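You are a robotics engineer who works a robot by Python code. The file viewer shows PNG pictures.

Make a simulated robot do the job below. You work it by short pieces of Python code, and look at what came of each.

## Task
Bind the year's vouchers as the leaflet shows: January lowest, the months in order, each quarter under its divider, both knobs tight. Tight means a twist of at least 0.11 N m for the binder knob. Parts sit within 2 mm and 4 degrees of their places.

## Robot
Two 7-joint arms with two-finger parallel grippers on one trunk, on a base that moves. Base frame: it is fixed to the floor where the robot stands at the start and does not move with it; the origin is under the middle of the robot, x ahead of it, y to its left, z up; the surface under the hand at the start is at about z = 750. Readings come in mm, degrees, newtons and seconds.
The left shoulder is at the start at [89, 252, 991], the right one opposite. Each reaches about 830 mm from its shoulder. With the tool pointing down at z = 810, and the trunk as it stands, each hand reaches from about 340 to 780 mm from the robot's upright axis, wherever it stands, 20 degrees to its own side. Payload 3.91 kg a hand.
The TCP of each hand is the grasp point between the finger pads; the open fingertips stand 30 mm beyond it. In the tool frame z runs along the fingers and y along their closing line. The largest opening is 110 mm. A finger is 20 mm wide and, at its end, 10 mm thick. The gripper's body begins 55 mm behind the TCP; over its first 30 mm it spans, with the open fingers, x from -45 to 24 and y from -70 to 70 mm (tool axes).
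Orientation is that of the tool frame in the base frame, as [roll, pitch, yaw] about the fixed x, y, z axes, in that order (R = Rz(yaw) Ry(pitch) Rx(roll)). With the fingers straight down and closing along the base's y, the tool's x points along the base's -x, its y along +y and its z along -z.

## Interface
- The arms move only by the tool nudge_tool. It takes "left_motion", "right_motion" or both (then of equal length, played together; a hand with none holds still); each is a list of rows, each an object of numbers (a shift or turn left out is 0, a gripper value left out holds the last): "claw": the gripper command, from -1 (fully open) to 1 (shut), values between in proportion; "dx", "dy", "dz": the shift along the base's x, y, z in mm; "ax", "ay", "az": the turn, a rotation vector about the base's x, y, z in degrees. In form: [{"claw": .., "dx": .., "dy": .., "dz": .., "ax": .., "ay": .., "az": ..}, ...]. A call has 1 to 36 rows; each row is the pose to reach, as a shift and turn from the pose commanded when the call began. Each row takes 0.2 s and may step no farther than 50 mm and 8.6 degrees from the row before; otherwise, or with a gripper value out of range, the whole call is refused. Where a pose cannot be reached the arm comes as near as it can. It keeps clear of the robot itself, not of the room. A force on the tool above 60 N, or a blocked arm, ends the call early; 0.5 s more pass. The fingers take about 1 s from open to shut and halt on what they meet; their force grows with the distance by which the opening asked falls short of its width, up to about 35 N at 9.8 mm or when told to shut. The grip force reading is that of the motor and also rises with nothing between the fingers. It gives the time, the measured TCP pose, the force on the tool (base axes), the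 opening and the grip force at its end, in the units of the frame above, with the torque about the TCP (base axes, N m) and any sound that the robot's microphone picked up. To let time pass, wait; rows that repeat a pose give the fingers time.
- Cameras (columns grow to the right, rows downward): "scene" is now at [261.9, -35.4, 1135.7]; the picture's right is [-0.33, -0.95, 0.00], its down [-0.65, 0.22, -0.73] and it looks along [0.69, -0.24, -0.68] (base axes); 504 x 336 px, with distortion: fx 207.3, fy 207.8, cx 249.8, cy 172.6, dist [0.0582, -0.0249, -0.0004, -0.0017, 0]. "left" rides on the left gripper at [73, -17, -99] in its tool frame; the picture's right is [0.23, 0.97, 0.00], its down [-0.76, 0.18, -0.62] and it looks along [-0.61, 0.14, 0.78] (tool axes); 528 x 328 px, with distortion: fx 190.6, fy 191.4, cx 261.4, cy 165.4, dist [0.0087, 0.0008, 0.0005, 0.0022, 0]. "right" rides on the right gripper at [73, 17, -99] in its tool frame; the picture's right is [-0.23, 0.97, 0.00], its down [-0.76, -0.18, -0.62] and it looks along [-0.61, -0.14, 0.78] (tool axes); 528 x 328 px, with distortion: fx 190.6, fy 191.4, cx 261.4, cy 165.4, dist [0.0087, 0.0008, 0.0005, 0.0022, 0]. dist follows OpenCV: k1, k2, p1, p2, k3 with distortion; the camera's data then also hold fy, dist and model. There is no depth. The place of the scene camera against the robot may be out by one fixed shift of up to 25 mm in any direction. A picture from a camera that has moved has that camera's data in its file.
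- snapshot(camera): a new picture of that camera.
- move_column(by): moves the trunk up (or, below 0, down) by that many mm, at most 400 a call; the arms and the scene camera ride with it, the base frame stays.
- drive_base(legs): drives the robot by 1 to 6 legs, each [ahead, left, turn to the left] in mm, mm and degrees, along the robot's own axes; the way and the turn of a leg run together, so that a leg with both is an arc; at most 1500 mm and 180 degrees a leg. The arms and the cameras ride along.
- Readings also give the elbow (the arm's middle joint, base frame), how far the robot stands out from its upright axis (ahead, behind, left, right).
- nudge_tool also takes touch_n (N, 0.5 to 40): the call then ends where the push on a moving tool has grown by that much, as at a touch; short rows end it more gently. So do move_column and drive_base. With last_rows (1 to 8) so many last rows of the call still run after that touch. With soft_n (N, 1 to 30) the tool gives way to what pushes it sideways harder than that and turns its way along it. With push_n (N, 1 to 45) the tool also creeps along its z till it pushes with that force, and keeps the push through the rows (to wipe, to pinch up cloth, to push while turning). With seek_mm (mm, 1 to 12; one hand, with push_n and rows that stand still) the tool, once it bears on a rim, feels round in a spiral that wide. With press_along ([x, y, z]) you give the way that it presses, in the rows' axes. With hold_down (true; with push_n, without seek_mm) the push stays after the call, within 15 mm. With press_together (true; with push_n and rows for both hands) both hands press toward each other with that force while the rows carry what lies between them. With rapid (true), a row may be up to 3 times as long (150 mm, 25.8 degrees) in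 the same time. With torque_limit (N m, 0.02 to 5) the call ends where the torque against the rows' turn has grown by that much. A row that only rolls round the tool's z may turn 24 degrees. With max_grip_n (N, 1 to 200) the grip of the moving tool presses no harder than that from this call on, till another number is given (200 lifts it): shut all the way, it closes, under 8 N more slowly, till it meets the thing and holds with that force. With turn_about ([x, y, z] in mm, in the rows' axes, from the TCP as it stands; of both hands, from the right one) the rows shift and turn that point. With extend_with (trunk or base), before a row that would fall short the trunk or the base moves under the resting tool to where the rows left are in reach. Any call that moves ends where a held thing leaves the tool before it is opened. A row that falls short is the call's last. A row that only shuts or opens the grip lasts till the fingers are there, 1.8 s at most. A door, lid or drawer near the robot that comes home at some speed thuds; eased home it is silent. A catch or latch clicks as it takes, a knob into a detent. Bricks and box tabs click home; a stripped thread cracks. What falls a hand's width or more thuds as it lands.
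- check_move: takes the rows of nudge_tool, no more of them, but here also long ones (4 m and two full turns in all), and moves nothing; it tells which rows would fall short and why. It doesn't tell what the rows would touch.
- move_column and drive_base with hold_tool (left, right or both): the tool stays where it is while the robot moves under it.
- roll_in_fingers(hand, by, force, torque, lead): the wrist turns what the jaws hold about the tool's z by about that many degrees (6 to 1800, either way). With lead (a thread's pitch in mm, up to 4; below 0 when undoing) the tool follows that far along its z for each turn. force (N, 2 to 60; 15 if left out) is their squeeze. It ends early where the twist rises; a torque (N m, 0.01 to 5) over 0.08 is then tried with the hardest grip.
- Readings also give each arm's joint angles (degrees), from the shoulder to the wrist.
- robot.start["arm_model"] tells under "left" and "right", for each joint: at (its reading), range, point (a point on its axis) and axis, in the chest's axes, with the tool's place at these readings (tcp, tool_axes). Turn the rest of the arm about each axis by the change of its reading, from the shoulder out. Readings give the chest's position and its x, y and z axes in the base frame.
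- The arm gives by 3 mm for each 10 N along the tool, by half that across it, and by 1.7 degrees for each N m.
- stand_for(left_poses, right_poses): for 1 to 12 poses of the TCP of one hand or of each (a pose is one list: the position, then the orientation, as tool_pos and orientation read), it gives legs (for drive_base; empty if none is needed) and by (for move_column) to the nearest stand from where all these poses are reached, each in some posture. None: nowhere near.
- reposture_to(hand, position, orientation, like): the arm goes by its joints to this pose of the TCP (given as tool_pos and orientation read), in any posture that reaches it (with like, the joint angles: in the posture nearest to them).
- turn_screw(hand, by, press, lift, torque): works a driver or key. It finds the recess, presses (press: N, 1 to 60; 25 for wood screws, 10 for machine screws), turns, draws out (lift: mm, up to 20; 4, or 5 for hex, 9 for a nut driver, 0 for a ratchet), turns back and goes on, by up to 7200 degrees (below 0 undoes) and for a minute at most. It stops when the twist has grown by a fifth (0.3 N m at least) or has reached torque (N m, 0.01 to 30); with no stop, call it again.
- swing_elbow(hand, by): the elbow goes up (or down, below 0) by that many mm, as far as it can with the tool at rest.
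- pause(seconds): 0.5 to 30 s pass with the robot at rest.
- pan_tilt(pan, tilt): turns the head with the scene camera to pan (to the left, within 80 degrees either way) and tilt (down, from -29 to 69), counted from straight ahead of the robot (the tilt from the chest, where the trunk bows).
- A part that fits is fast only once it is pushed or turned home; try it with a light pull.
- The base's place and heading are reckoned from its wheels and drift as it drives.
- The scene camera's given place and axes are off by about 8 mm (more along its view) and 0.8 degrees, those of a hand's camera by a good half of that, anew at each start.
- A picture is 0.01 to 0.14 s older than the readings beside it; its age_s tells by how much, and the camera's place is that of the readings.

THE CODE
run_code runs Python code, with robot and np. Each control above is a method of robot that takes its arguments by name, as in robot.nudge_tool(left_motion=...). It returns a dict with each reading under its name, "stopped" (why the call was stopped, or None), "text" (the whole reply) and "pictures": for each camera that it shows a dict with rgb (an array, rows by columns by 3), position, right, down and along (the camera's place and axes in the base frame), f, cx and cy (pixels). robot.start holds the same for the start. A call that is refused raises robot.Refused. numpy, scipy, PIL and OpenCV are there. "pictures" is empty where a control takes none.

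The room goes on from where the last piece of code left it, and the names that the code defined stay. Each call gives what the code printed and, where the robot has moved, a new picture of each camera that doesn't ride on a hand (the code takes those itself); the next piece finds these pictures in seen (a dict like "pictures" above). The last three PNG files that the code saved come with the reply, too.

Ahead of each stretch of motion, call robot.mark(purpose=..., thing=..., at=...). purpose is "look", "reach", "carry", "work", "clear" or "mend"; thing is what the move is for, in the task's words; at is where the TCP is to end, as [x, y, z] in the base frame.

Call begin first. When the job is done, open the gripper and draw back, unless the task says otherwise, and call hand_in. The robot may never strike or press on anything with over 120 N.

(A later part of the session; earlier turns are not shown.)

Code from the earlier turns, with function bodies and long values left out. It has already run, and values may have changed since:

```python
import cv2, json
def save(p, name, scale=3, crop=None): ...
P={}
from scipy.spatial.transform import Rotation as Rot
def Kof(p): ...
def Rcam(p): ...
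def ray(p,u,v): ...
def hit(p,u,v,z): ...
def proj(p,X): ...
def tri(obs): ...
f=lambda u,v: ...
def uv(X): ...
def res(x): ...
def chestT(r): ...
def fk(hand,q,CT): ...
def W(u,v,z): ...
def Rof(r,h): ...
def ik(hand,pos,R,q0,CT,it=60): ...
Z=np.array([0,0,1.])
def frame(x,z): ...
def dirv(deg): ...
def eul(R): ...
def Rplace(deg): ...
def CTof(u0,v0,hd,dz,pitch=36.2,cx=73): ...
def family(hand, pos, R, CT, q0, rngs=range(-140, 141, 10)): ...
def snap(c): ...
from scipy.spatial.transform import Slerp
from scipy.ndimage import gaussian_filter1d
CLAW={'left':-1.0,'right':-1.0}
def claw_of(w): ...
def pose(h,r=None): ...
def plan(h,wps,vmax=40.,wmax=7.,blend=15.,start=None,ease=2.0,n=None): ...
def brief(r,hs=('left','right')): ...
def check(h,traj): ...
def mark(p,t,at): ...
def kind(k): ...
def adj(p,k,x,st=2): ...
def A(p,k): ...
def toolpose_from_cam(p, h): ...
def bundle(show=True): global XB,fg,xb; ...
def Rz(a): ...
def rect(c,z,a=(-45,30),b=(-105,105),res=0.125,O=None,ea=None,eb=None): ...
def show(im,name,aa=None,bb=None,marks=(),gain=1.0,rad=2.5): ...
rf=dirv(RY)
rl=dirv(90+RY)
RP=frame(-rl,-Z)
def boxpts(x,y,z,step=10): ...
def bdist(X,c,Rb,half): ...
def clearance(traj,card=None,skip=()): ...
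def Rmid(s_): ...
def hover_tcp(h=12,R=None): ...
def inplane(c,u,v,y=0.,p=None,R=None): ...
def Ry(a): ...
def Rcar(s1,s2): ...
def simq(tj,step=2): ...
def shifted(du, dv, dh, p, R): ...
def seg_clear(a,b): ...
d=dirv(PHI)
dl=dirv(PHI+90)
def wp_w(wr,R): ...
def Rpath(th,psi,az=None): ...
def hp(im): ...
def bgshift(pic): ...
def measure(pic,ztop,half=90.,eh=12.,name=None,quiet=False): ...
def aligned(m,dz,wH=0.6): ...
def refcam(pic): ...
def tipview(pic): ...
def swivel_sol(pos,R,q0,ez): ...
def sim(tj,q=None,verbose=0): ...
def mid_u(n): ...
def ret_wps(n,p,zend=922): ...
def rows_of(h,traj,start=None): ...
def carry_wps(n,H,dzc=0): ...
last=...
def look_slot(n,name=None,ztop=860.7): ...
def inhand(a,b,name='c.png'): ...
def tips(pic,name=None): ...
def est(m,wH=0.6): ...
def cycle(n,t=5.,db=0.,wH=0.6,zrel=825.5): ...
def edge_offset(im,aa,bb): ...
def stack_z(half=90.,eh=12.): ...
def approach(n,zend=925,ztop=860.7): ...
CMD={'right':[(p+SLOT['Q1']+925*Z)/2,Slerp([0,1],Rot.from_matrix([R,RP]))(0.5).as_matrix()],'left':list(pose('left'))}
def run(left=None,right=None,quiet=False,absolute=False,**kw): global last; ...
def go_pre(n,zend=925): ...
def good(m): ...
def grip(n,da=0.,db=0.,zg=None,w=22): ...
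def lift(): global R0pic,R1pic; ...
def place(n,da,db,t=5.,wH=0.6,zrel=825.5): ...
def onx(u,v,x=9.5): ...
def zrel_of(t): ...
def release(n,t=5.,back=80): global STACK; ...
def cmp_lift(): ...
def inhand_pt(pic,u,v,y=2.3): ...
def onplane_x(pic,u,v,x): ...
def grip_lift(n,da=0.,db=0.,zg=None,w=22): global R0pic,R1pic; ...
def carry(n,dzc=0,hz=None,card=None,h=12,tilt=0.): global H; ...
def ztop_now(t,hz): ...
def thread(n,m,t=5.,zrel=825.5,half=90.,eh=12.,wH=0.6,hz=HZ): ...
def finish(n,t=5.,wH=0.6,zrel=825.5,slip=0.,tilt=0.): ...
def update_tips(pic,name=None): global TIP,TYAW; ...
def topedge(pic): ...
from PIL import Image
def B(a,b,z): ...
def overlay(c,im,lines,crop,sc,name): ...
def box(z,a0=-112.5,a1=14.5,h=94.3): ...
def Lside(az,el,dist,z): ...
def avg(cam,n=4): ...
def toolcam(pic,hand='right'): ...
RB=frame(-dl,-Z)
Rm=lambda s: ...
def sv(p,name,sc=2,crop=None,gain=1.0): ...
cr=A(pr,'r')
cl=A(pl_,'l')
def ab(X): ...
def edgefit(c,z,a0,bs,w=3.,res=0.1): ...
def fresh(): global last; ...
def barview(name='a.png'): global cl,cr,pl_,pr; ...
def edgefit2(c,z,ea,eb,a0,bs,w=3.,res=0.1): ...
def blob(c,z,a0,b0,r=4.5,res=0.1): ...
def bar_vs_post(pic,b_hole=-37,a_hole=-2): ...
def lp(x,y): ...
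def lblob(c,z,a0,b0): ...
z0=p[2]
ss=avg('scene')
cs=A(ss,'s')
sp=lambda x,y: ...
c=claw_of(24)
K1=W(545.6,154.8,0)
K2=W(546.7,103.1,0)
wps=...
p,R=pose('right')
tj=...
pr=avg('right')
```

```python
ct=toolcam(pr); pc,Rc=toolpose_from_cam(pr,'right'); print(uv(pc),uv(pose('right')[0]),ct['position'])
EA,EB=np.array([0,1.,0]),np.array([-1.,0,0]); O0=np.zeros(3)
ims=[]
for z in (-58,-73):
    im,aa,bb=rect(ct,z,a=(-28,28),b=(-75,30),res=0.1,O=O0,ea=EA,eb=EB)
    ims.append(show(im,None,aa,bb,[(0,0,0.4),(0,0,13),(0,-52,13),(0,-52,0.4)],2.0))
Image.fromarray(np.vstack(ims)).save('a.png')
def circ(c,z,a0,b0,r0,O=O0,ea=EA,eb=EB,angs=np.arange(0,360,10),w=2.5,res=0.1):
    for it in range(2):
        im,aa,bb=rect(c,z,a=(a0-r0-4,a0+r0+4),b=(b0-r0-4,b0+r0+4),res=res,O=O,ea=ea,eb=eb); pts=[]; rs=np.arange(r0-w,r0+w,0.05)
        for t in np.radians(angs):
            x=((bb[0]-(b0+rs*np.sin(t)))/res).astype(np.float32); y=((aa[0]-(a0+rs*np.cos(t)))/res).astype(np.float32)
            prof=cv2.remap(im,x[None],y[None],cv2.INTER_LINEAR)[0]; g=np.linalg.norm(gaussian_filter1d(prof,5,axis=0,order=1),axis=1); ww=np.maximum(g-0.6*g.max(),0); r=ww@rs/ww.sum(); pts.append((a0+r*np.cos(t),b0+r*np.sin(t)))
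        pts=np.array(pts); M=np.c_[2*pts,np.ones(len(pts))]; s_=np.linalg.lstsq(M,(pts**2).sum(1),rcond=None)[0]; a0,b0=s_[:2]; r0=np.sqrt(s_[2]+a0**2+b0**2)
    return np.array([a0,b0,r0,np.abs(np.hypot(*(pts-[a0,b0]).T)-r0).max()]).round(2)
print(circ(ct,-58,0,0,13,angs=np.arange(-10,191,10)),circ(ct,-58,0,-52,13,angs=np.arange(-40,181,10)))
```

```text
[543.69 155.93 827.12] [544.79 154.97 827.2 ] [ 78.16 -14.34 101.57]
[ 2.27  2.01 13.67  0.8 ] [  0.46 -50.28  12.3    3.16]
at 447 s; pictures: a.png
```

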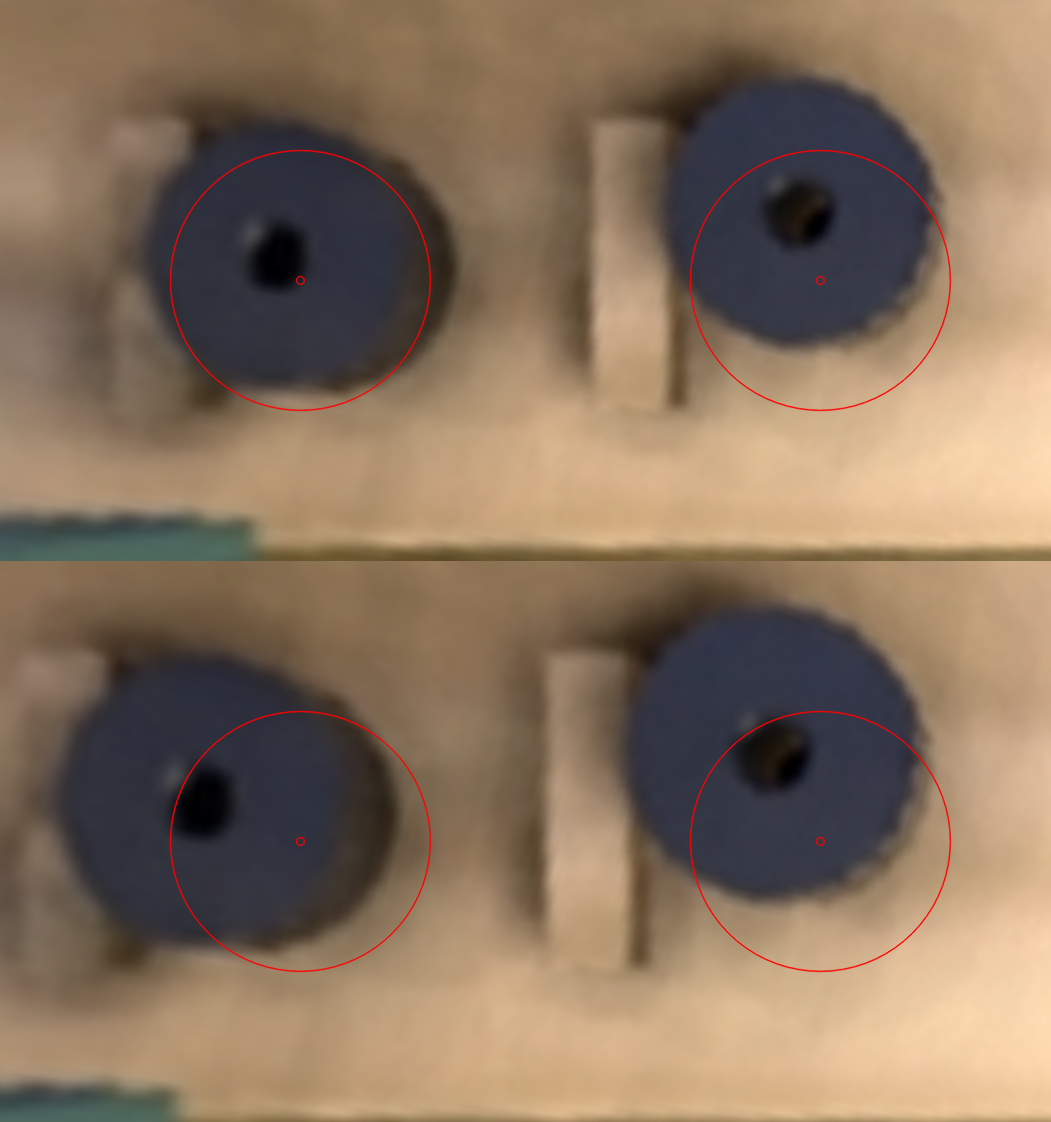

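```python
cands=[]
for k,p_ in P.items():
    if not isinstance(p_,dict) or 'rgb' not in p_: continue
    idx='s' if p_['rgb'].shape[1]==504 else None
    if idx is None: idx='l' if (k[0]=='l' or k.startswith('side')) else 'r'
    c_=A(p_,idx); X=K1+Z*765
    if (X-c_['position'])@c_['along']<30: continue
    q=proj(c_,X)[0]; h,w=p_['rgb'].shape[:2]
    if 5<q[0]<w-5 and 5<q[1]<h-5:
        dd=X-c_['position']; cands.append((k,idx,q,np.linalg.norm(dd),np.degrees(np.arcsin(-dd[2]/np.linalg.norm(dd)))))
for c_ in cands: print(c_[0],c_[1],c_[2].round(),round(c_[3]),round(c_[4]))
def virt(c,X,half=45,res=0.2):
    zt=X-c['position']; zt/=np.linalg.norm(zt); e1=np.cross(zt,Z); e1/=np.linalg.norm(e1); e2=np.cross(e1,zt)
    return rect(c,X[2],a=(-half,half),b=(-half,half),res=res,O=X,ea=e2,eb=-e1)
ims=[]
for k in ('barB','barC','barA','side3','side1','sL','r18','r17'):
    if k not in [c_[0] for c_ in cands]: continue
    idx=[c_[1] for c_ in cands if c_[0]==k][0]; im,aa,bb=virt(A(P[k],idx),(K1+K2)/2+Z*765,50,0.25); im=show(np.clip(im/255*1.6,0,1)**0.8*255,None); cv2.putText(im,k,(5,20),0,0.7,(255,255,0),2); ims.append(im)
while len(ims)%3: ims.append(np.zeros_like(ims[0]))
Image.fromarray(np.vstack([np.hstack(ims[i:i+3]) for i in range(0,len(ims),3)])).save('a.png')
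```

```text
scene s [211. 211.] 462 52
left l [175.  90.] 493 61
right r [349. 138.] 510 52
sR s [ 77. 308.] 496 49
sL s [342. 249.] 477 51
scene1 s [294. 277.] 382 69
right1 r [345.  62.] 438 67
scene2 s [277. 272.] 633 70
down s [274. 169.] 612 66
right9 r [354. 146.] 477 50
right10 r [430. 173.] 459 35
right11 r [479. 216.] 411 25
right12 r [478. 215.] 411 25
r14 r [370. 107.] 265 46
r15 r [392. 144.] 234 45
r17 r [383. 128.] 257 49
barA r [457. 170.] 478 33
barB r [489. 164.] 505 31
Sbar s [309. 265.] 605 72
side0 l [338.  34.] 547 24
side1 l [338.  34.] 547 24
Sknob s [309. 266.] 605 72
side2 l [338.  34.] 547 24
k1A r [263. 125.] 182 64
side3 l [338.  34.] 547 24
at 447 s; pictures: a.png
```

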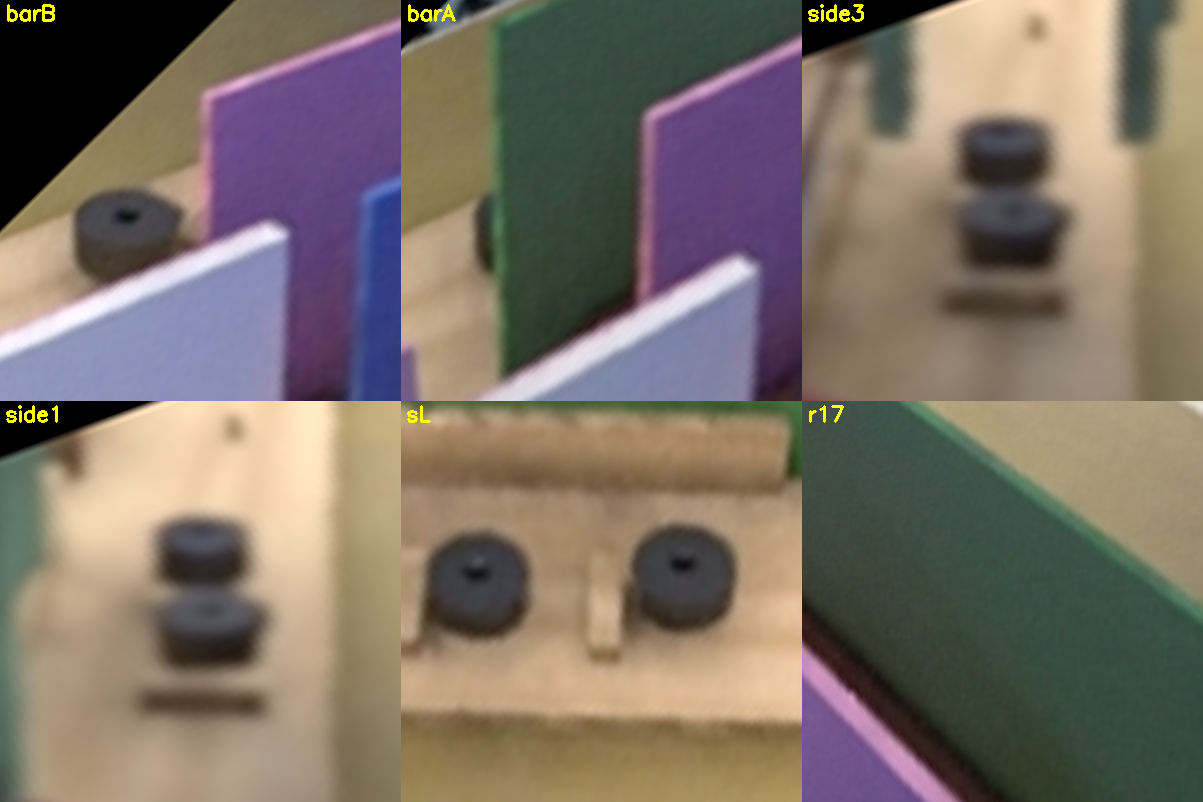

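```python
p,R=pose('right'); pg=p+0.2*rl+0.2*rf; pg[2]=793.3
tj=plan('right',[(pg+Z*12,RP,claw_of(40)),(pg,RP,claw_of(38),0.6)],vmax=20,blend=4)
run(right=tj+[(pg,RP,1.0)])
pr=avg('right'); P['k1B']=pr; ct=toolcam(pr); print(uv(toolpose_from_cam(pr,'right')[0]))
sv(pr,'a.png',6,(190,40,350,210),1.5)
im,aa,bb=rect(ct,-20,a=(-30,30),b=(-70,30),res=0.1,O=O0,ea=EA,eb=EB); show(im,'b.png',aa,bb,[(1.4,0,0.4),(1.4,0,13)],2.2)
pl_=avg('left'); im,aa,bb=virt(A(pl_,'l'),K1+Z*775,40,0.1); show(np.clip(im/255*1.6,0,1)**0.8*255,'c.png');
```

```text
t 448.7 stopped: None []
  right [546.26 156.17 793.3 ] [-180.0, -0.2, -114.1] F [0.7, 0.2, 0.6] M [0.04, 0.01, 0.02] w 22.9 35.4 q [90.8, 40.6, -122.3, 129.3, 49.8, -67.8, 22.0] elb [ 614. -113. 1116.]
[544.44 156.44 794.13]
at 449 s; pictures: scene, a.png, b.png, c.png
```

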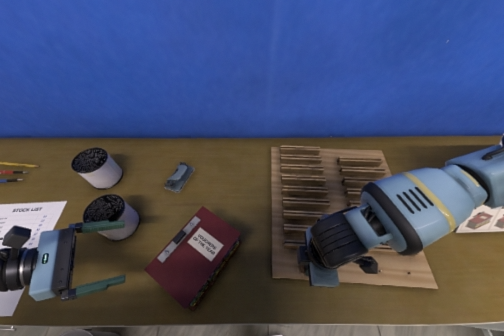

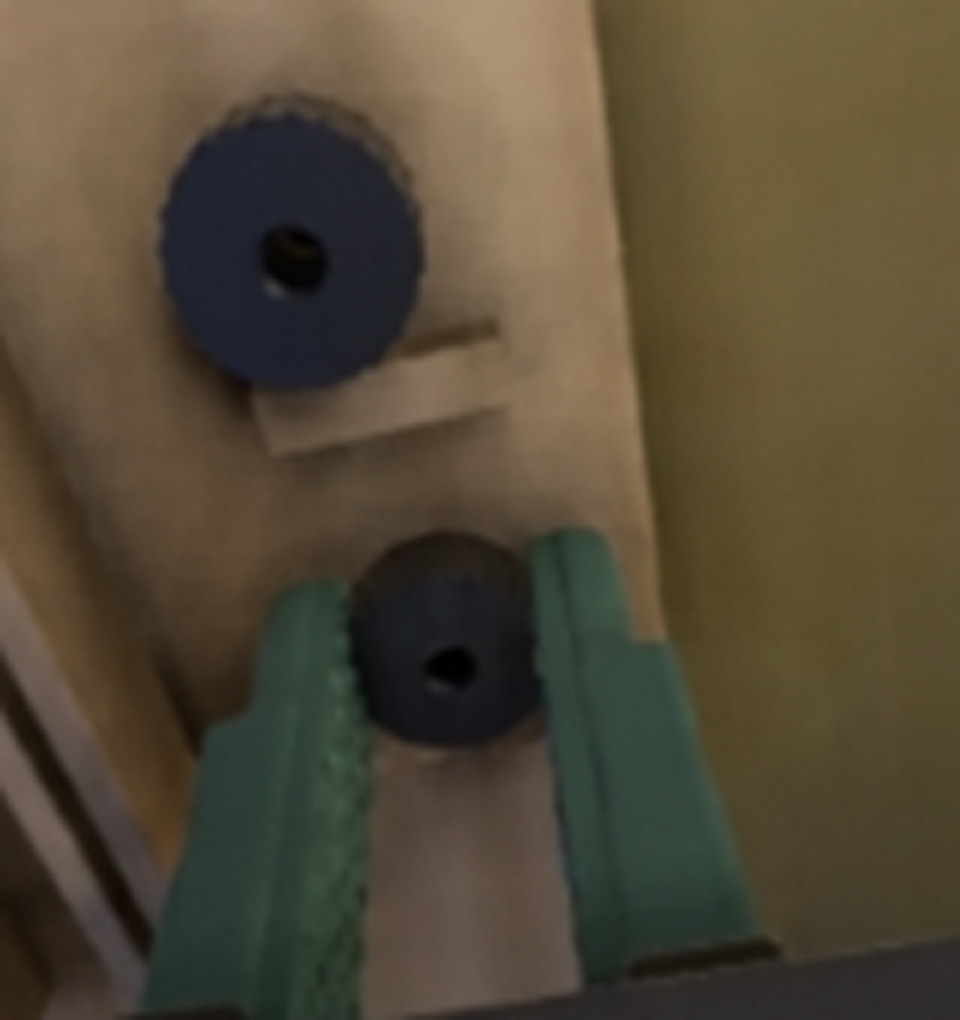

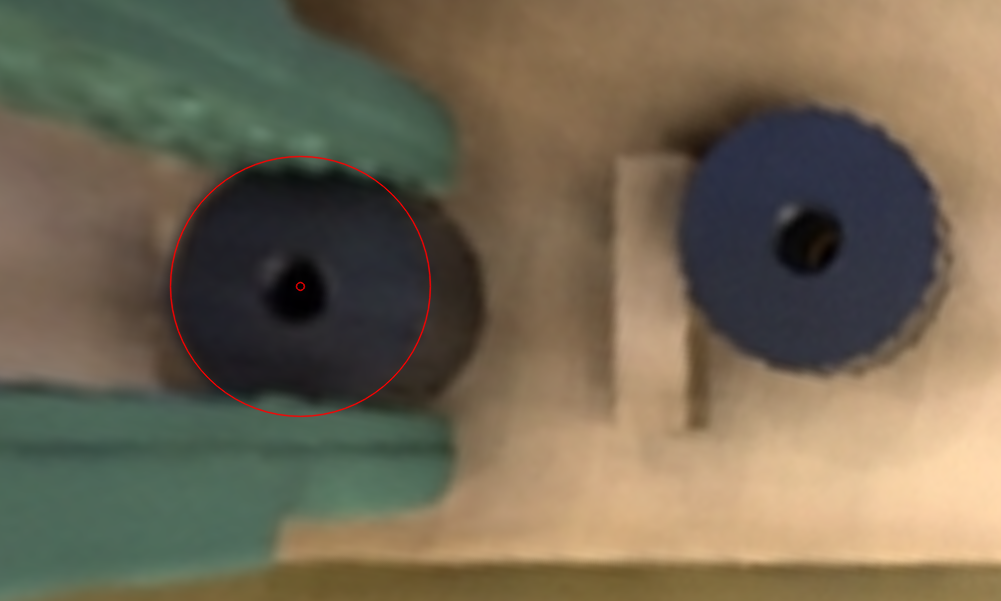

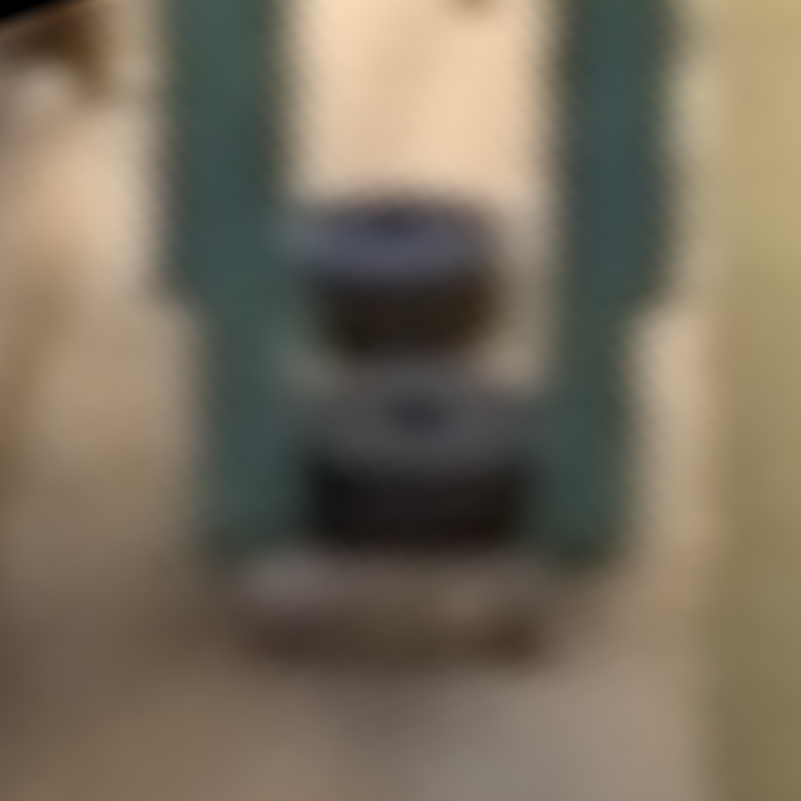

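```python
RS=Rz(45)@RB; Rk=lambda s:Slerp([0,1],Rot.from_matrix([RP,RS]))(s).as_matrix()
p,R=pose('right'); PF=B(-1.1,40.8,0); PN=B(-1.1,-39.2,0)
wps=[(p+Z*20,RP,1.0,0.7),(W(560,215,868),Rk(0.15),1.0),(W(585,330,893),Rk(0.5),1.0),(PF+Z*895-35*dl,Rk(0.93),1.0),(PF+Z*884,RS,1.0,0.6)]
tj=[(p,R,1.0)]*3+plan('right',wps,vmax=42,wmax=7.5,blend=14)
kn=np.array([[13*np.cos(t),13*np.sin(t),z] for t in np.arange(0,6.3,0.5) for z in (32,38)])
ck=check('right',tj); print(len(tj),ck,clearance(tj,kn)); print(sim(tj,verbose=3))
print([ (uv(t[0]).round().tolist()) for t in tj[3:]])
t2=tj+[(PF+Z*862,Rz(-k)@RS,1.0) for k in range(0,181,20)]; print(clearance(t2[len(tj):]),check('right',t2[len(tj)-1:]))
```

```text
21 every row is in reach [('posts', (6.0, 19)), ('Lfing', (47.5, 20)), ('Lcam', (63.7, 20)), ('Lbody', (64.3, 20)), ('wall', (306.6, 16)), ('table', (999.0, 0))]
    0 [546. 156. 793.] [  91.   40. -122.  129.   50.  -68.   22.] [ 613. -113. 1117.] 0.0
    3 [546. 156. 795.] [  91.   41. -122.  130.   50.  -68.   22.] [ 613. -113. 1118.] 0.0
    6 [559. 212. 864.] [ 100.   32. -116.  131.   64.  -72.   11.] [ 646.  -64. 1160.] 0.0
    9 [575. 283. 883.] [ 104.   19. -113.  122.   73.  -72.  -10.] [ 666.    7. 1178.] 0.0
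    12 [586. 354. 893.] [ 105.    8. -110.  110.   80.  -72.  -33.] [ 668.   75. 1185.] 0.0
    15 [590. 428. 894.] [ 104.   -4. -109.   95.   84.  -72.  -58.] [ 655.  142. 1181.] 0.0
    18 [578. 491. 889.] [ 102.  -15. -108.   82.   87.  -73.  -80.] [ 630.  201. 1171.] 0.0
    20 [565. 500. 884.] [ 101.  -17. -108.   81.   86.  -73.  -82.] [ 623.  211. 1167.] 0.0
(array([ 101.31,  -16.83, -108.43,   81.08,   86.24,  -72.75,  -82.05]), 9, np.float64(0.1), 1000000000)
[[546.0, 156.0, 795.0], [547.0, 161.0, 814.0], [553.0, 185.0, 840.0], [559.0, 212.0, 864.0], [565.0, 237.0, 873.0], [570.0, 260.0, 878.0], [575.0, 283.0, 883.0], [580.0, 306.0, 888.0], [584.0, 330.0, 892.0], [586.0, 354.0, 893.0], [588.0, 379.0, 894.0], [589.0, 404.0, 894.0], [590.0, 428.0, 894.0], [592.0, 453.0, 895.0], [591.0, 476.0, 894.0], [578.0, 491.0, 889.0], [566.0, 499.0, 884.0], [565.0, 500.0, 884.0]]
[('posts', (-0.2, 6)), ('Lfing', (26.8, 6)), ('Lcam', (45.5, 2)), ('Lbody', (56.4, 7)), ('wall', (328.2, 0)), ('table', (999.0, 0))] every row is in reach
at 449 s; pictures: scene
```

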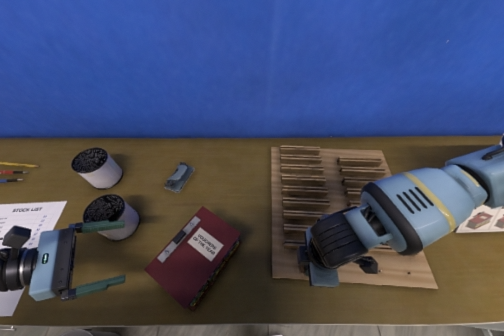

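```python
mark('carry','binder knob',PF+Z*872); run(right=tj)
def knobview(post,ztop=None,tag=None):
    global pr,pl_,cr,cl
    pr=avg('right'); pl_=avg('left'); cr=A(pr,'r'); cl=A(pl_,'l'); pc,Rc=toolpose_from_cam(pr,'right'); print('tcp',ab(pc),ab(pose('right')[0]))
    if tag: P[tag+'r']=pr; P[tag+'l']=pl_
    im,aa,bb=rect(cr,828.5,a=(-45,35),b=(-70,70),res=0.125); show(im,'a.png',aa,bb,[(-1.1,40.8,2.5),(-1.1,-39.2,2.5)],1.6)
    im,aa,bb=virt(cl,post+Z*845,32,0.08); show(np.clip(im/255*1.4,0,1)**0.8*255,'b.png')
knobview(PF,tag='k1C')
```

```text
t 453.4 stopped: None []
  right [563.19 497.81 882.5 ] [179.9, 0.5, -11.2] F [-0.5, 0.0, 0.0] M [0.05, 0.02, -0.01] w 22.9 34.8 q [101.2, -17.0, -108.9, 80.7, 87.0, -72.2, -82.8] elb [ 623.  213. 1167.]
tcp [ -5.23  42.37 882.37] [ -3.82  41.01 882.5 ]
at 453 s; pictures: scene, a.png, b.png
```

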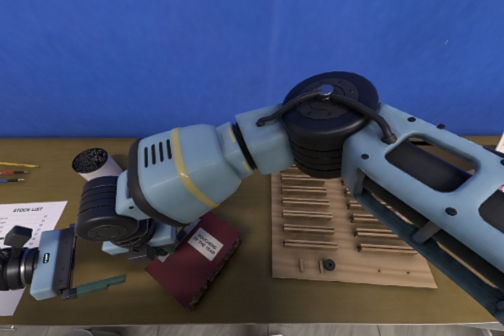

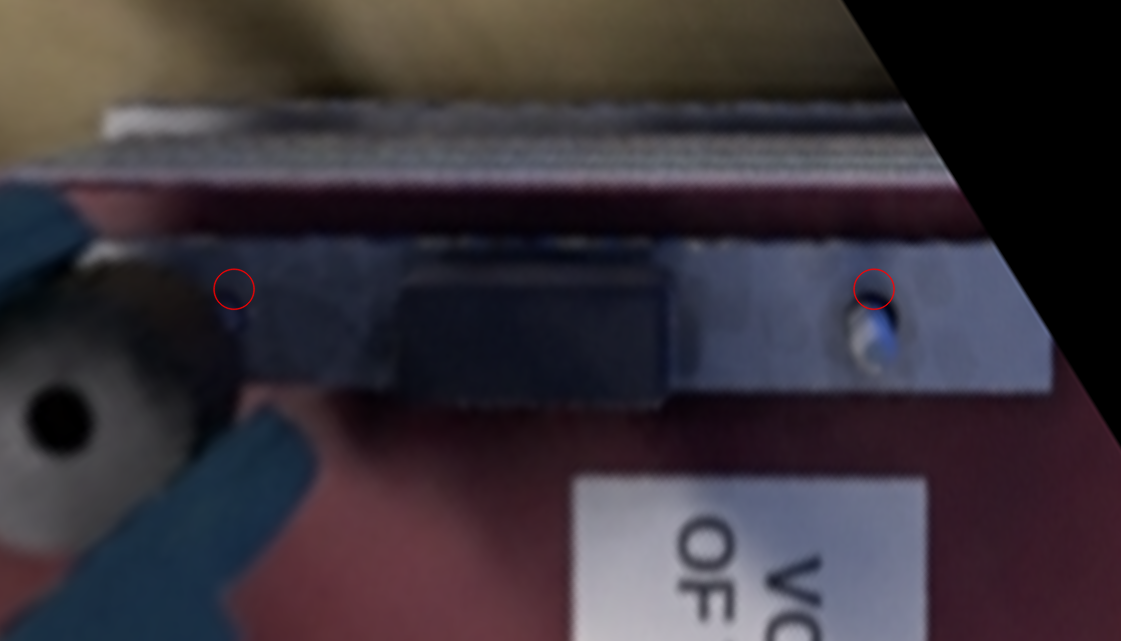

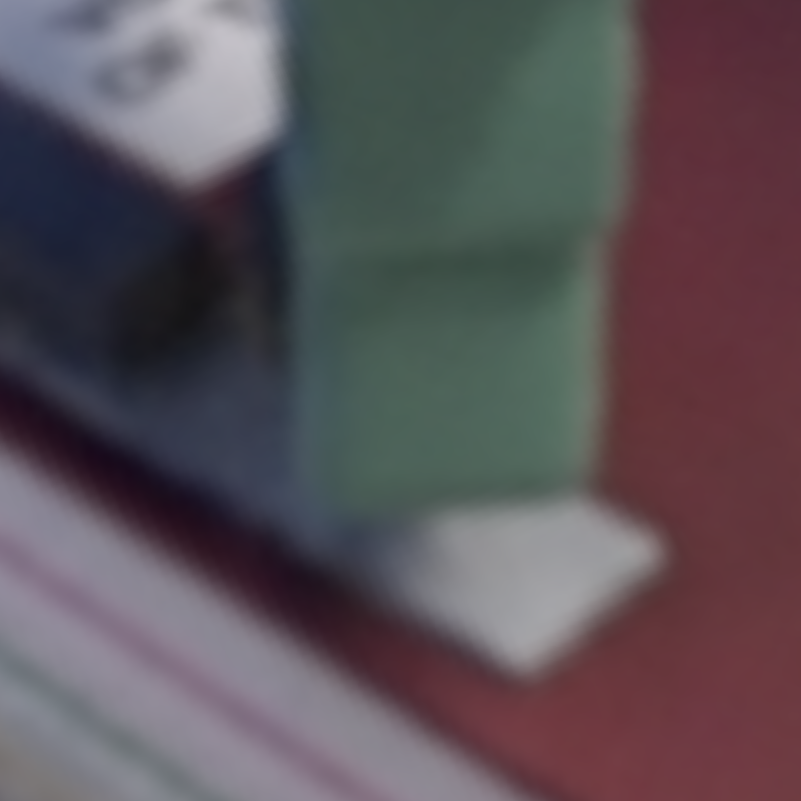

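```python
def knob_xy(pic,dz=20.3):
    c=A(pic,'r'); pc,Rc=toolpose_from_cam(pic,'right'); t=ab(pc)
    ct=toolcam(pic); h=circ(ct,-dz,1.2,0.3,3.2,w=1.5); X=pc+Rc@np.diag([1,-1,-1])@np.array([-h[1],h[0],-dz]); return ab(X),h,Rc
kx,h,Rc=knob_xy(pr); print('knob top',kx,h,'axis',(Rc[:,2]@d).round(4),(Rc[:,2]@dl).round(4),'cam',ab(cr['position']))
print('before lift',knob_xy(P['k1B'])[1])
for a0,bs in ((5.2,np.r_[-48:-16:4.,20:38:4.]),(-13.6,np.r_[-58:-16:4.,22:36:4.])):
    k,e=edgefit2(cr,828.5,d,dl,a0,bs,2); print(k,e,np.polyval(k,[-39,41]))
print('bar end',edgefit2(cr,828.5,-dl,d,61.4,np.arange(-11.5,-8,1.),2))
print('label',edgefit2(cr,825.5,-dl,d,45.5,np.arange(-43,-28,3.),3),edgefit2(cr,825.5,dl,-d,-0.5,np.arange(28,43,3.),3))
cG=A(P['barG'],'r'); im,aa,bb=rect(cG,828.5,a=(-45,35),b=(-70,70),res=0.125); show(im,'a.png',aa,bb,[(-1.1,40.8,2.5),(-1.1,-39.2,2.5)],1.6); print(ab(cG['position']))
p,R=pose('right'); X0=PF+Z*845; 
def vmark(c,X0,X):
    zt=X0-c['position']; zt/=np.linalg.norm(zt); e1=np.cross(zt,Z); e1/=np.linalg.norm(e1); e2=np.cross(e1,zt); r_=X-c['position']; Y=c['position']+r_*((X0-c['position'])@zt)/(r_@zt)-X0; return (Y@e2,-Y@e1,0.3)
ims=[]
for pic_ in (pl_,P['side3']):
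    c_=A(pic_,'l'); im,aa,bb=virt(c_,X0,32,0.11)
    mk=[vmark(c_,X0,p+R@[x,-21.5,z]) for x in (-10,10) for z in (0,10,20,30)]+[vmark(c_,X0,B(-3,39,z)) for z in (830,836,842)]
    ims.append(show(np.clip(im/255*1.4,0,1)**0.8*255,None,aa,bb,mk))
Image.fromarray(np.hstack(ims)).save('b.png'); print(R[:,1]@d,R[:,1]@dl)
```

```text
knob top [ -4.84  43.89 862.07] [1.35 0.58 3.31 0.17] axis -0.0072 0.0076 cam [ 41.09 -23.48 983.11]
before lift [0.75 0.46 2.96 0.5 ]
[0.01 5.03] 0.18 [4.71 5.37]
[  0.01 -13.58] 0.18 [-13.88 -13.27]
bar end (array([ 0.  , 61.43]), np.float64(0.02))
label (array([ 0.  , 46.25]), np.float64(0.02)) (array([-0.  , -1.17]), np.float64(0.03))
[-16.18 -77.03 986.63]
-0.7046223295069042 -0.7095803878498419
at 453 s; pictures: a.png, b.png
```

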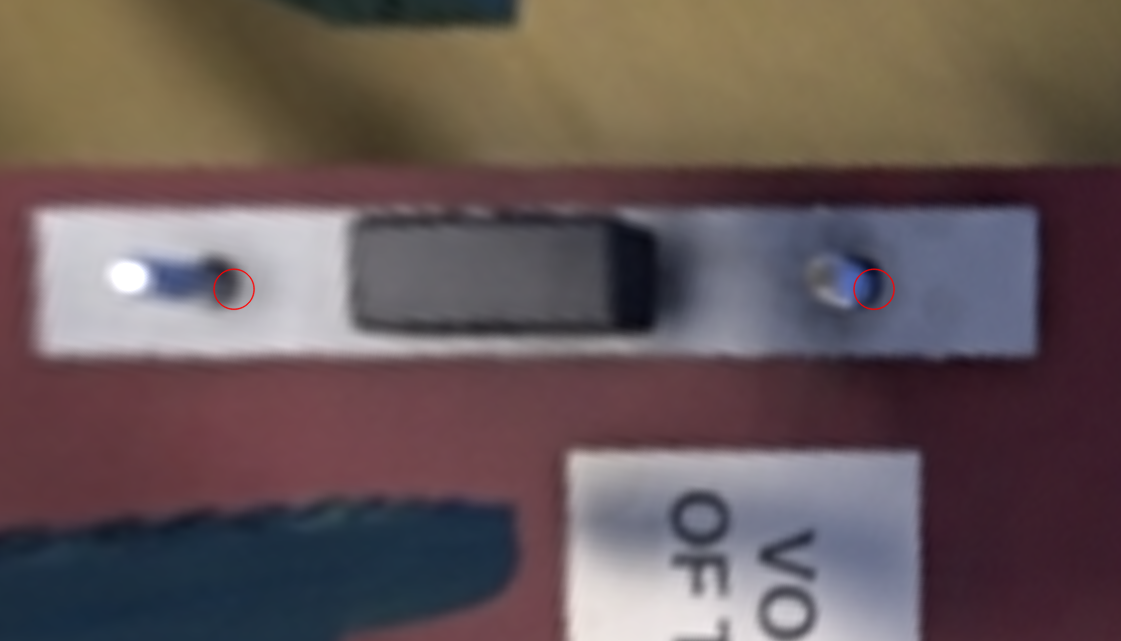

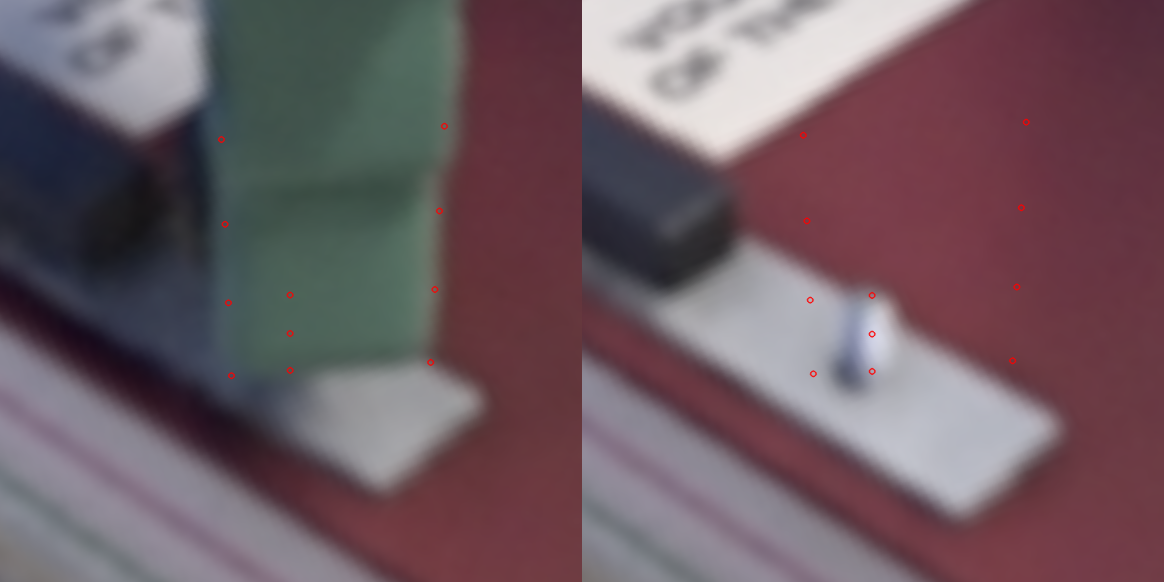

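```python
p,R=pose('right'); q=p+0.55*d-2.4*dl-1.0*Z
run(right=[(q,RS,1.0)])
def off_far(pic):
    kx,h,Rc=knob_xy(pic); c=A(pic,'r'); hub=kx[:2]+18*np.array([Rc[:,2]@d,Rc[:,2]@dl])
    k1,_=edgefit2(c,828.5,d,dl,4.8,np.r_[-48:-16:4.,20:30:4.],2.5); k2,_=edgefit2(c,828.5,d,dl,-13.6,np.r_[-58:-16:4.,22:30:4.],2.5); ke,_=edgefit2(c,828.5,-dl,d,61.4,np.arange(-11.5,-8,1.),2.5)
    post=np.array([(np.polyval(k1,41)+np.polyval(k2,41))/2-0.25,-np.polyval(ke,-10)+102.7]); print('hub',hub,'post',post,'off',hub-post,'in hand',h); return hub-post
knobview(PF,tag='k1D'); o=off_far(pr)
```

```text
t 454.0 stopped: None []
  right [566.08 498.37 882.7 ] [179.9, -0.1, -11.6] F [0.5, -0.9, -0.2] M [0.03, 0.02, 0.0] w 22.9 35.1 q [101.3, -16.8, -109.1, 80.9, 86.5, -72.1, -82.1] elb [ 623.  211. 1169.]
tcp [ -4.29  40.86 883.18] [ -1.69  38.99 882.7 ]
hub [-3.8  42.25] post [-4.05 41.11] off [0.24 1.14] in hand [1.35 0.57 3.3  0.19]
at 454 s; pictures: scene, a.png, b.png
```

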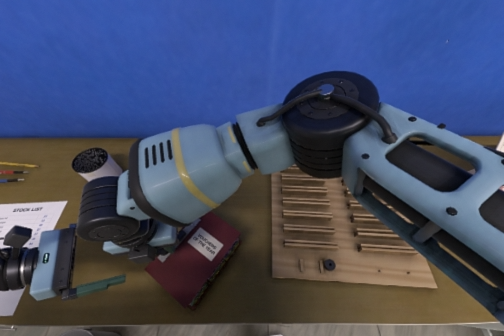

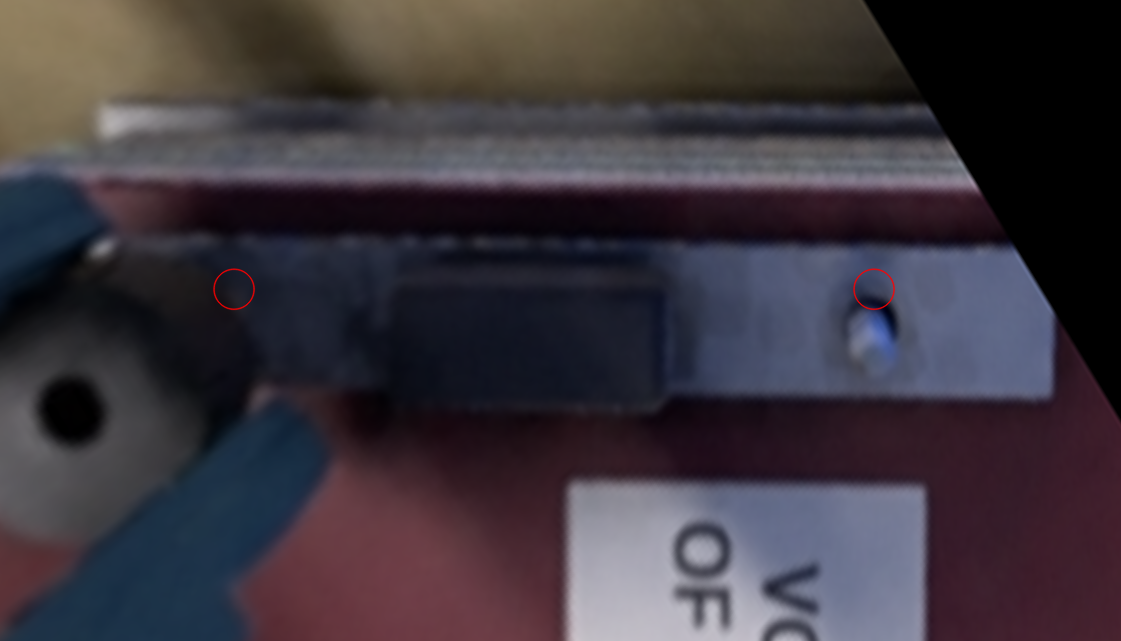

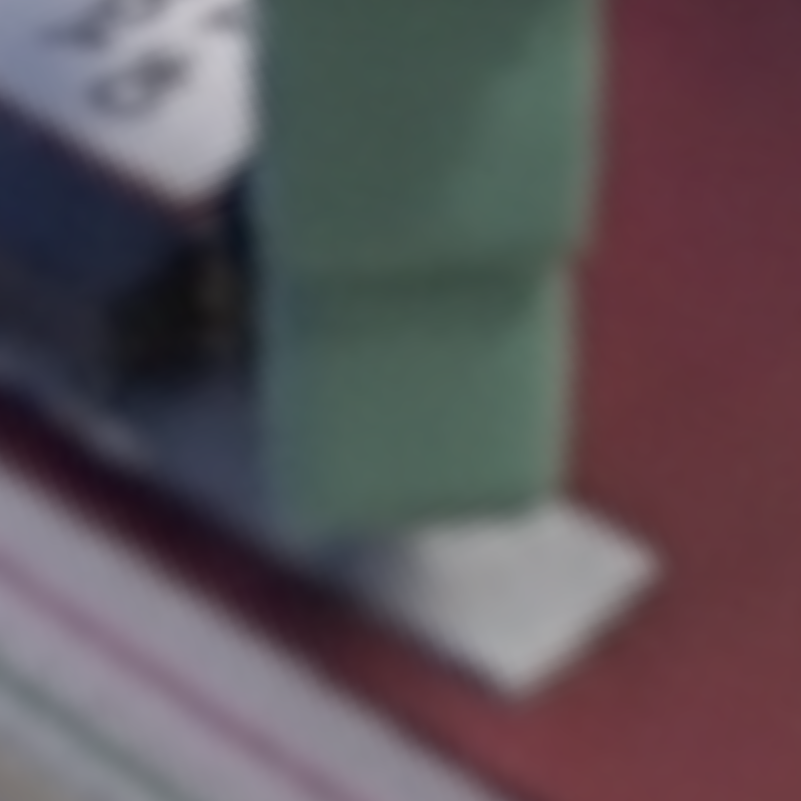

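```python
p,R=pose('right'); q=p-0.2*d-1.0*dl; zA=p[2]
run(right=[(q-k*Z,R,1.0) for k in (0.5,1.5,2.5,3.4,4.3,5.2,6.1,7,8,9,10,11)],touch_n=4.0)
print('down',round(zA-pose('right')[0][2],1)); print(last['text'][:120])
knobview(PF,tag='k1E'); o=off_far(pr)
```

```text
t 456.1 stopped: stopped in row 8 (right hand): the force on the tool changed by as much as was asked; the commanded pose now lies on the row's line, as far along as the tool got []
  right [564.83 498.   878.7 ] [179.9, 0.1, -11.6] F [-1.0, 0.6, 1.2] M [0.05, 0.02, -0.04] w 22.9 35.5 q [100.8, -16.8, -109.3, 80.6, 86.2, -71.9, -82.3] elb [ 621.  208. 1164.]
down 4.0
time: 456.1
left_tool_pos: [729.9, 364.8, 890.0]
left_orientation: [-179.9, -64.9, -91.2]
left_contact_force: [-0.1, 0.4
tcp [ -4.35  40.52 878.62] [ -2.71  39.79 878.7 ]
hub [-3.89 42.  ] post [-3.65 41.82] off [-0.24  0.18] in hand [1.35 0.59 3.3  0.17]
at 456 s; pictures: scene, a.png, b.png
```

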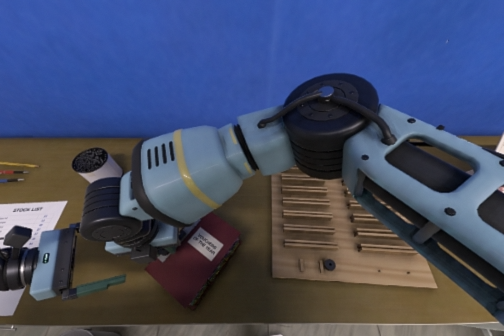

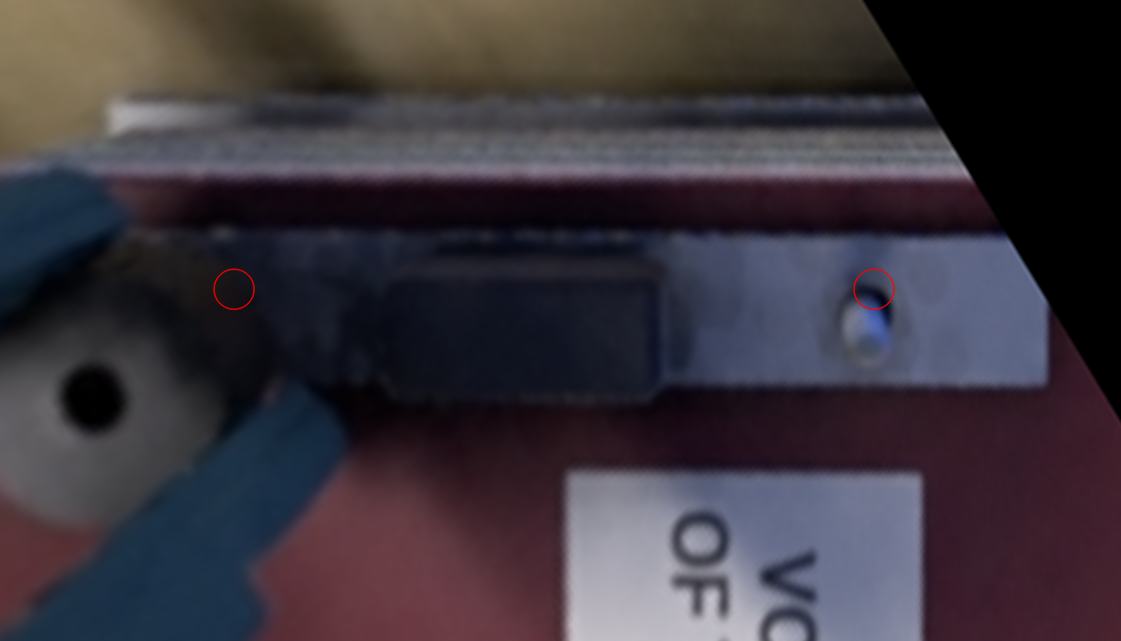

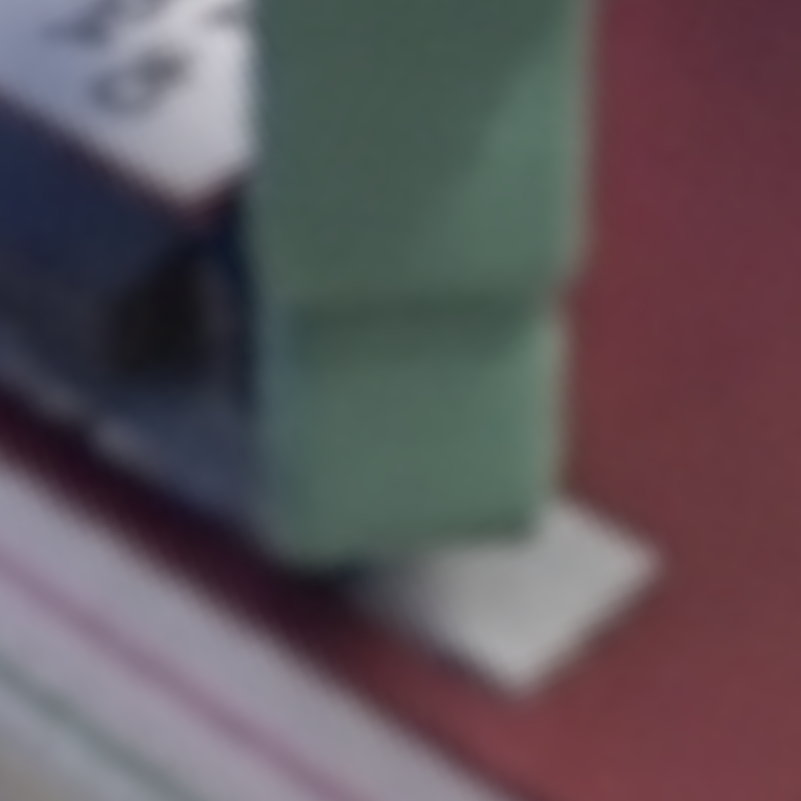

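```python
mark('work','binder knob',PF+Z*867)
def roll_rows(degs,claw=1.0,dz=None):
    p,R=pose('right'); z=R[:,2]; rows=[]
    for i,a in enumerate(degs):
        s_=0. if dz is None else dz[i]; c_=claw[i] if isinstance(claw,(list,np.ndarray)) else claw
        rows.append(dict(claw=float(c_),ax=float(a*z[0]),ay=float(a*z[1]),az=float(a*z[2]),dx=float(s_*z[0]),dy=float(s_*z[1]),dz=float(s_*z[2])))
    return rows
def do(rows,**kw):
    global last
    last=robot.nudge_tool(right_motion=rows,**kw); CMD['right']=list(pose('right')); CLAW['right']=rows[-1].get('claw',CLAW['right']); brief(last,['right']); return last
def sideview(post,name='b.png',tag=None):
    global pl_,cl
    pl_=avg('left'); cl=A(pl_,'l'); im,aa,bb=virt(cl,post+Z*842,32,0.08); im=show(np.clip(im/255*1.6,0,1)**0.7*255,name)
    if tag: P[tag]=pl_
    return im
do(roll_rows([0,0,8,20,34,48,62,76,90]),push_n=4)
print(last['text'][:200]); pr=avg('right'); print(ab(toolpose_from_cam(pr,'right')[0]),ab(pose('right')[0])); sv(pr,'a.png',4,(130,0,400,220),1.5); sideview(PF,tag='k1F');
```

```text
t 458.4 stopped: None []
  right [564.38 498.9  875.7 ] [179.8, 0.0, -101.0] F [0.1, 3.9, 2.0] M [0.17, 0.02, -0.01] w 22.9 34.4 q [95.6, -15.6, -104.8, 80.0, 80.5, -76.9, 6.2] elb [ 620.  204. 1140.]
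time: 458.4
left_tool_pos: [730.3, 365.2, 889.8]
left_orientation: [-180.0, -64.9, -91.1]
left_contact_force: [0.4, 0.1, 0.3]
left_moment: [0.03, 0.03, 0.0]
left_grip_width: 108.6
left_grasp_force: 0.
[ -1.    43.52 875.22] [ -2.24  40.68 875.7 ]
at 458 s; pictures: scene, a.png, b.png
```

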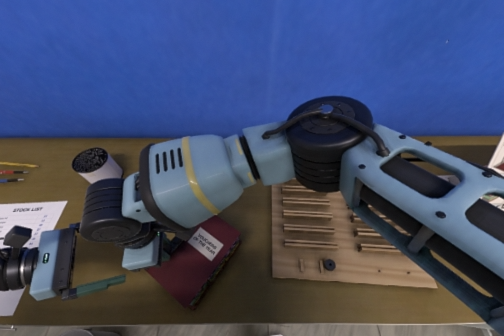

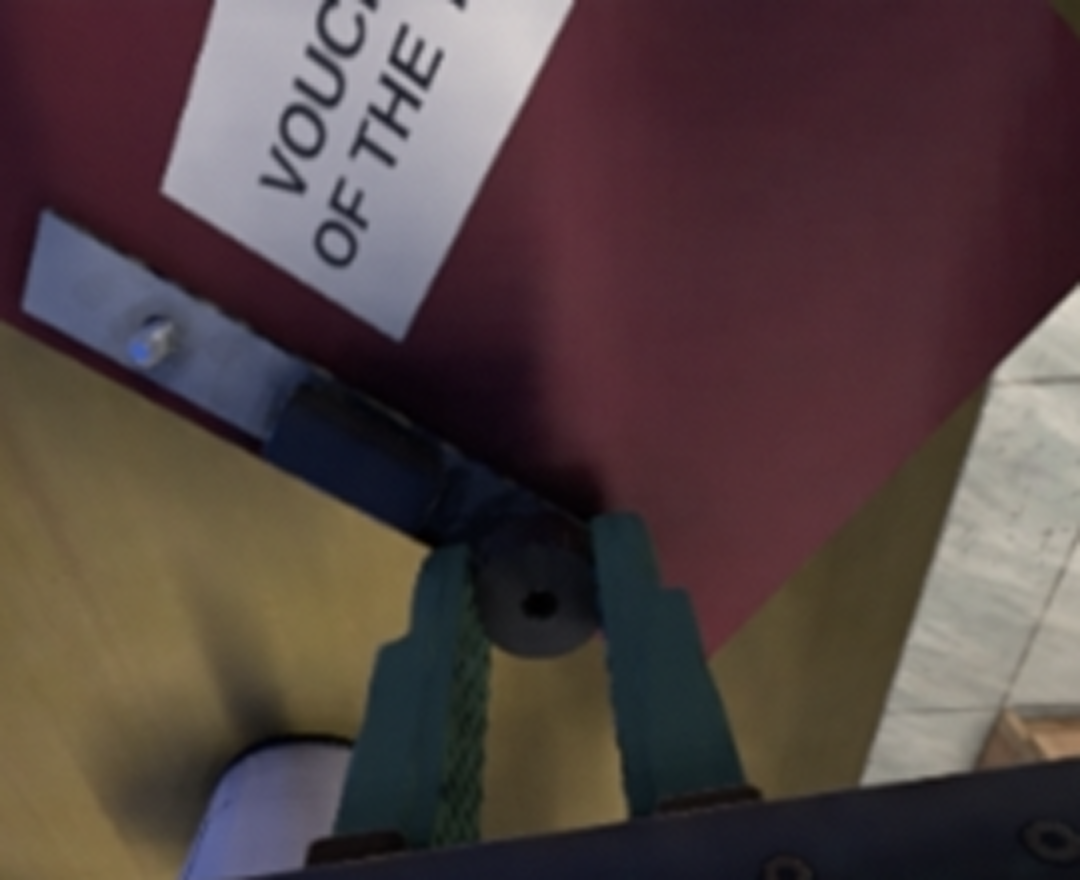

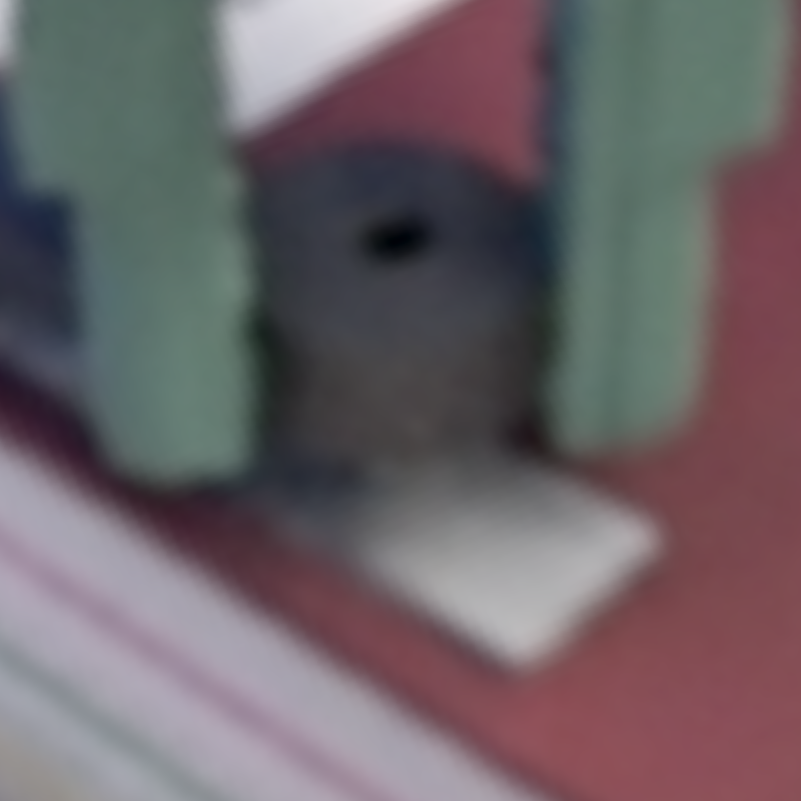

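```python
def hole_left(pic,post,z0=853):
    """height of the knob's top hole, seen by the left camera, registered on the bar's corner"""
    c=A(pic,'l'); im,aa,bb=virt(c,post+Z*842,32,0.08); return im,aa,bb
do(roll_rows([12,30,50,70,90]),push_n=4)
pr=avg('right'); P['k1G']=pr; print(ab(toolpose_from_cam(pr,'right')[0]),ab(pose('right')[0]))
cw=claw_of(35)
do(roll_rows([0,-22.5,-45,-67.5,-90,-112.5,-135,-157.5,-180],cw))
pr=avg('right'); P['k1H']=pr; print(ab(toolpose_from_cam(pr,'right')[0]),ab(pose('right')[0])); sv(pr,'c.png',4,(130,0,400,220),1.5)
knobview(PF)
```

```text
t 460.0 stopped: None []
  right [566.76 499.69 873.8 ] [179.9, -0.3, 168.9] F [2.6, 2.6, 3.2] M [0.17, -0.06, 0.0] w 22.9 35.1 q [88.3, -14.1, -97.8, 79.7, 72.2, -83.8, 94.2] elb [ 612.  198. 1104.]
[  0.45  36.65 871.04] [ -0.22  39.21 873.8 ]
t 462.9 stopped: None []
  right [567.66 493.62 870.3 ] [-179.9, 0.0, -11.4] F [-0.8, -6.7, 2.4] M [-0.11, 0.04, -0.06] w 34.3 0.0 q [97.1, -15.5, -107.3, 80.4, 82.1, -74.2, -83.1] elb [ 622.  205. 1152.]
[ -5.38  37.48 868.8 ] [ -4.62  34.93 870.3 ]
tcp [ -5.38  37.48 868.8 ] [ -4.62  34.93 870.3 ]
at 463 s; pictures: scene, c.png, a.png, b.png
```

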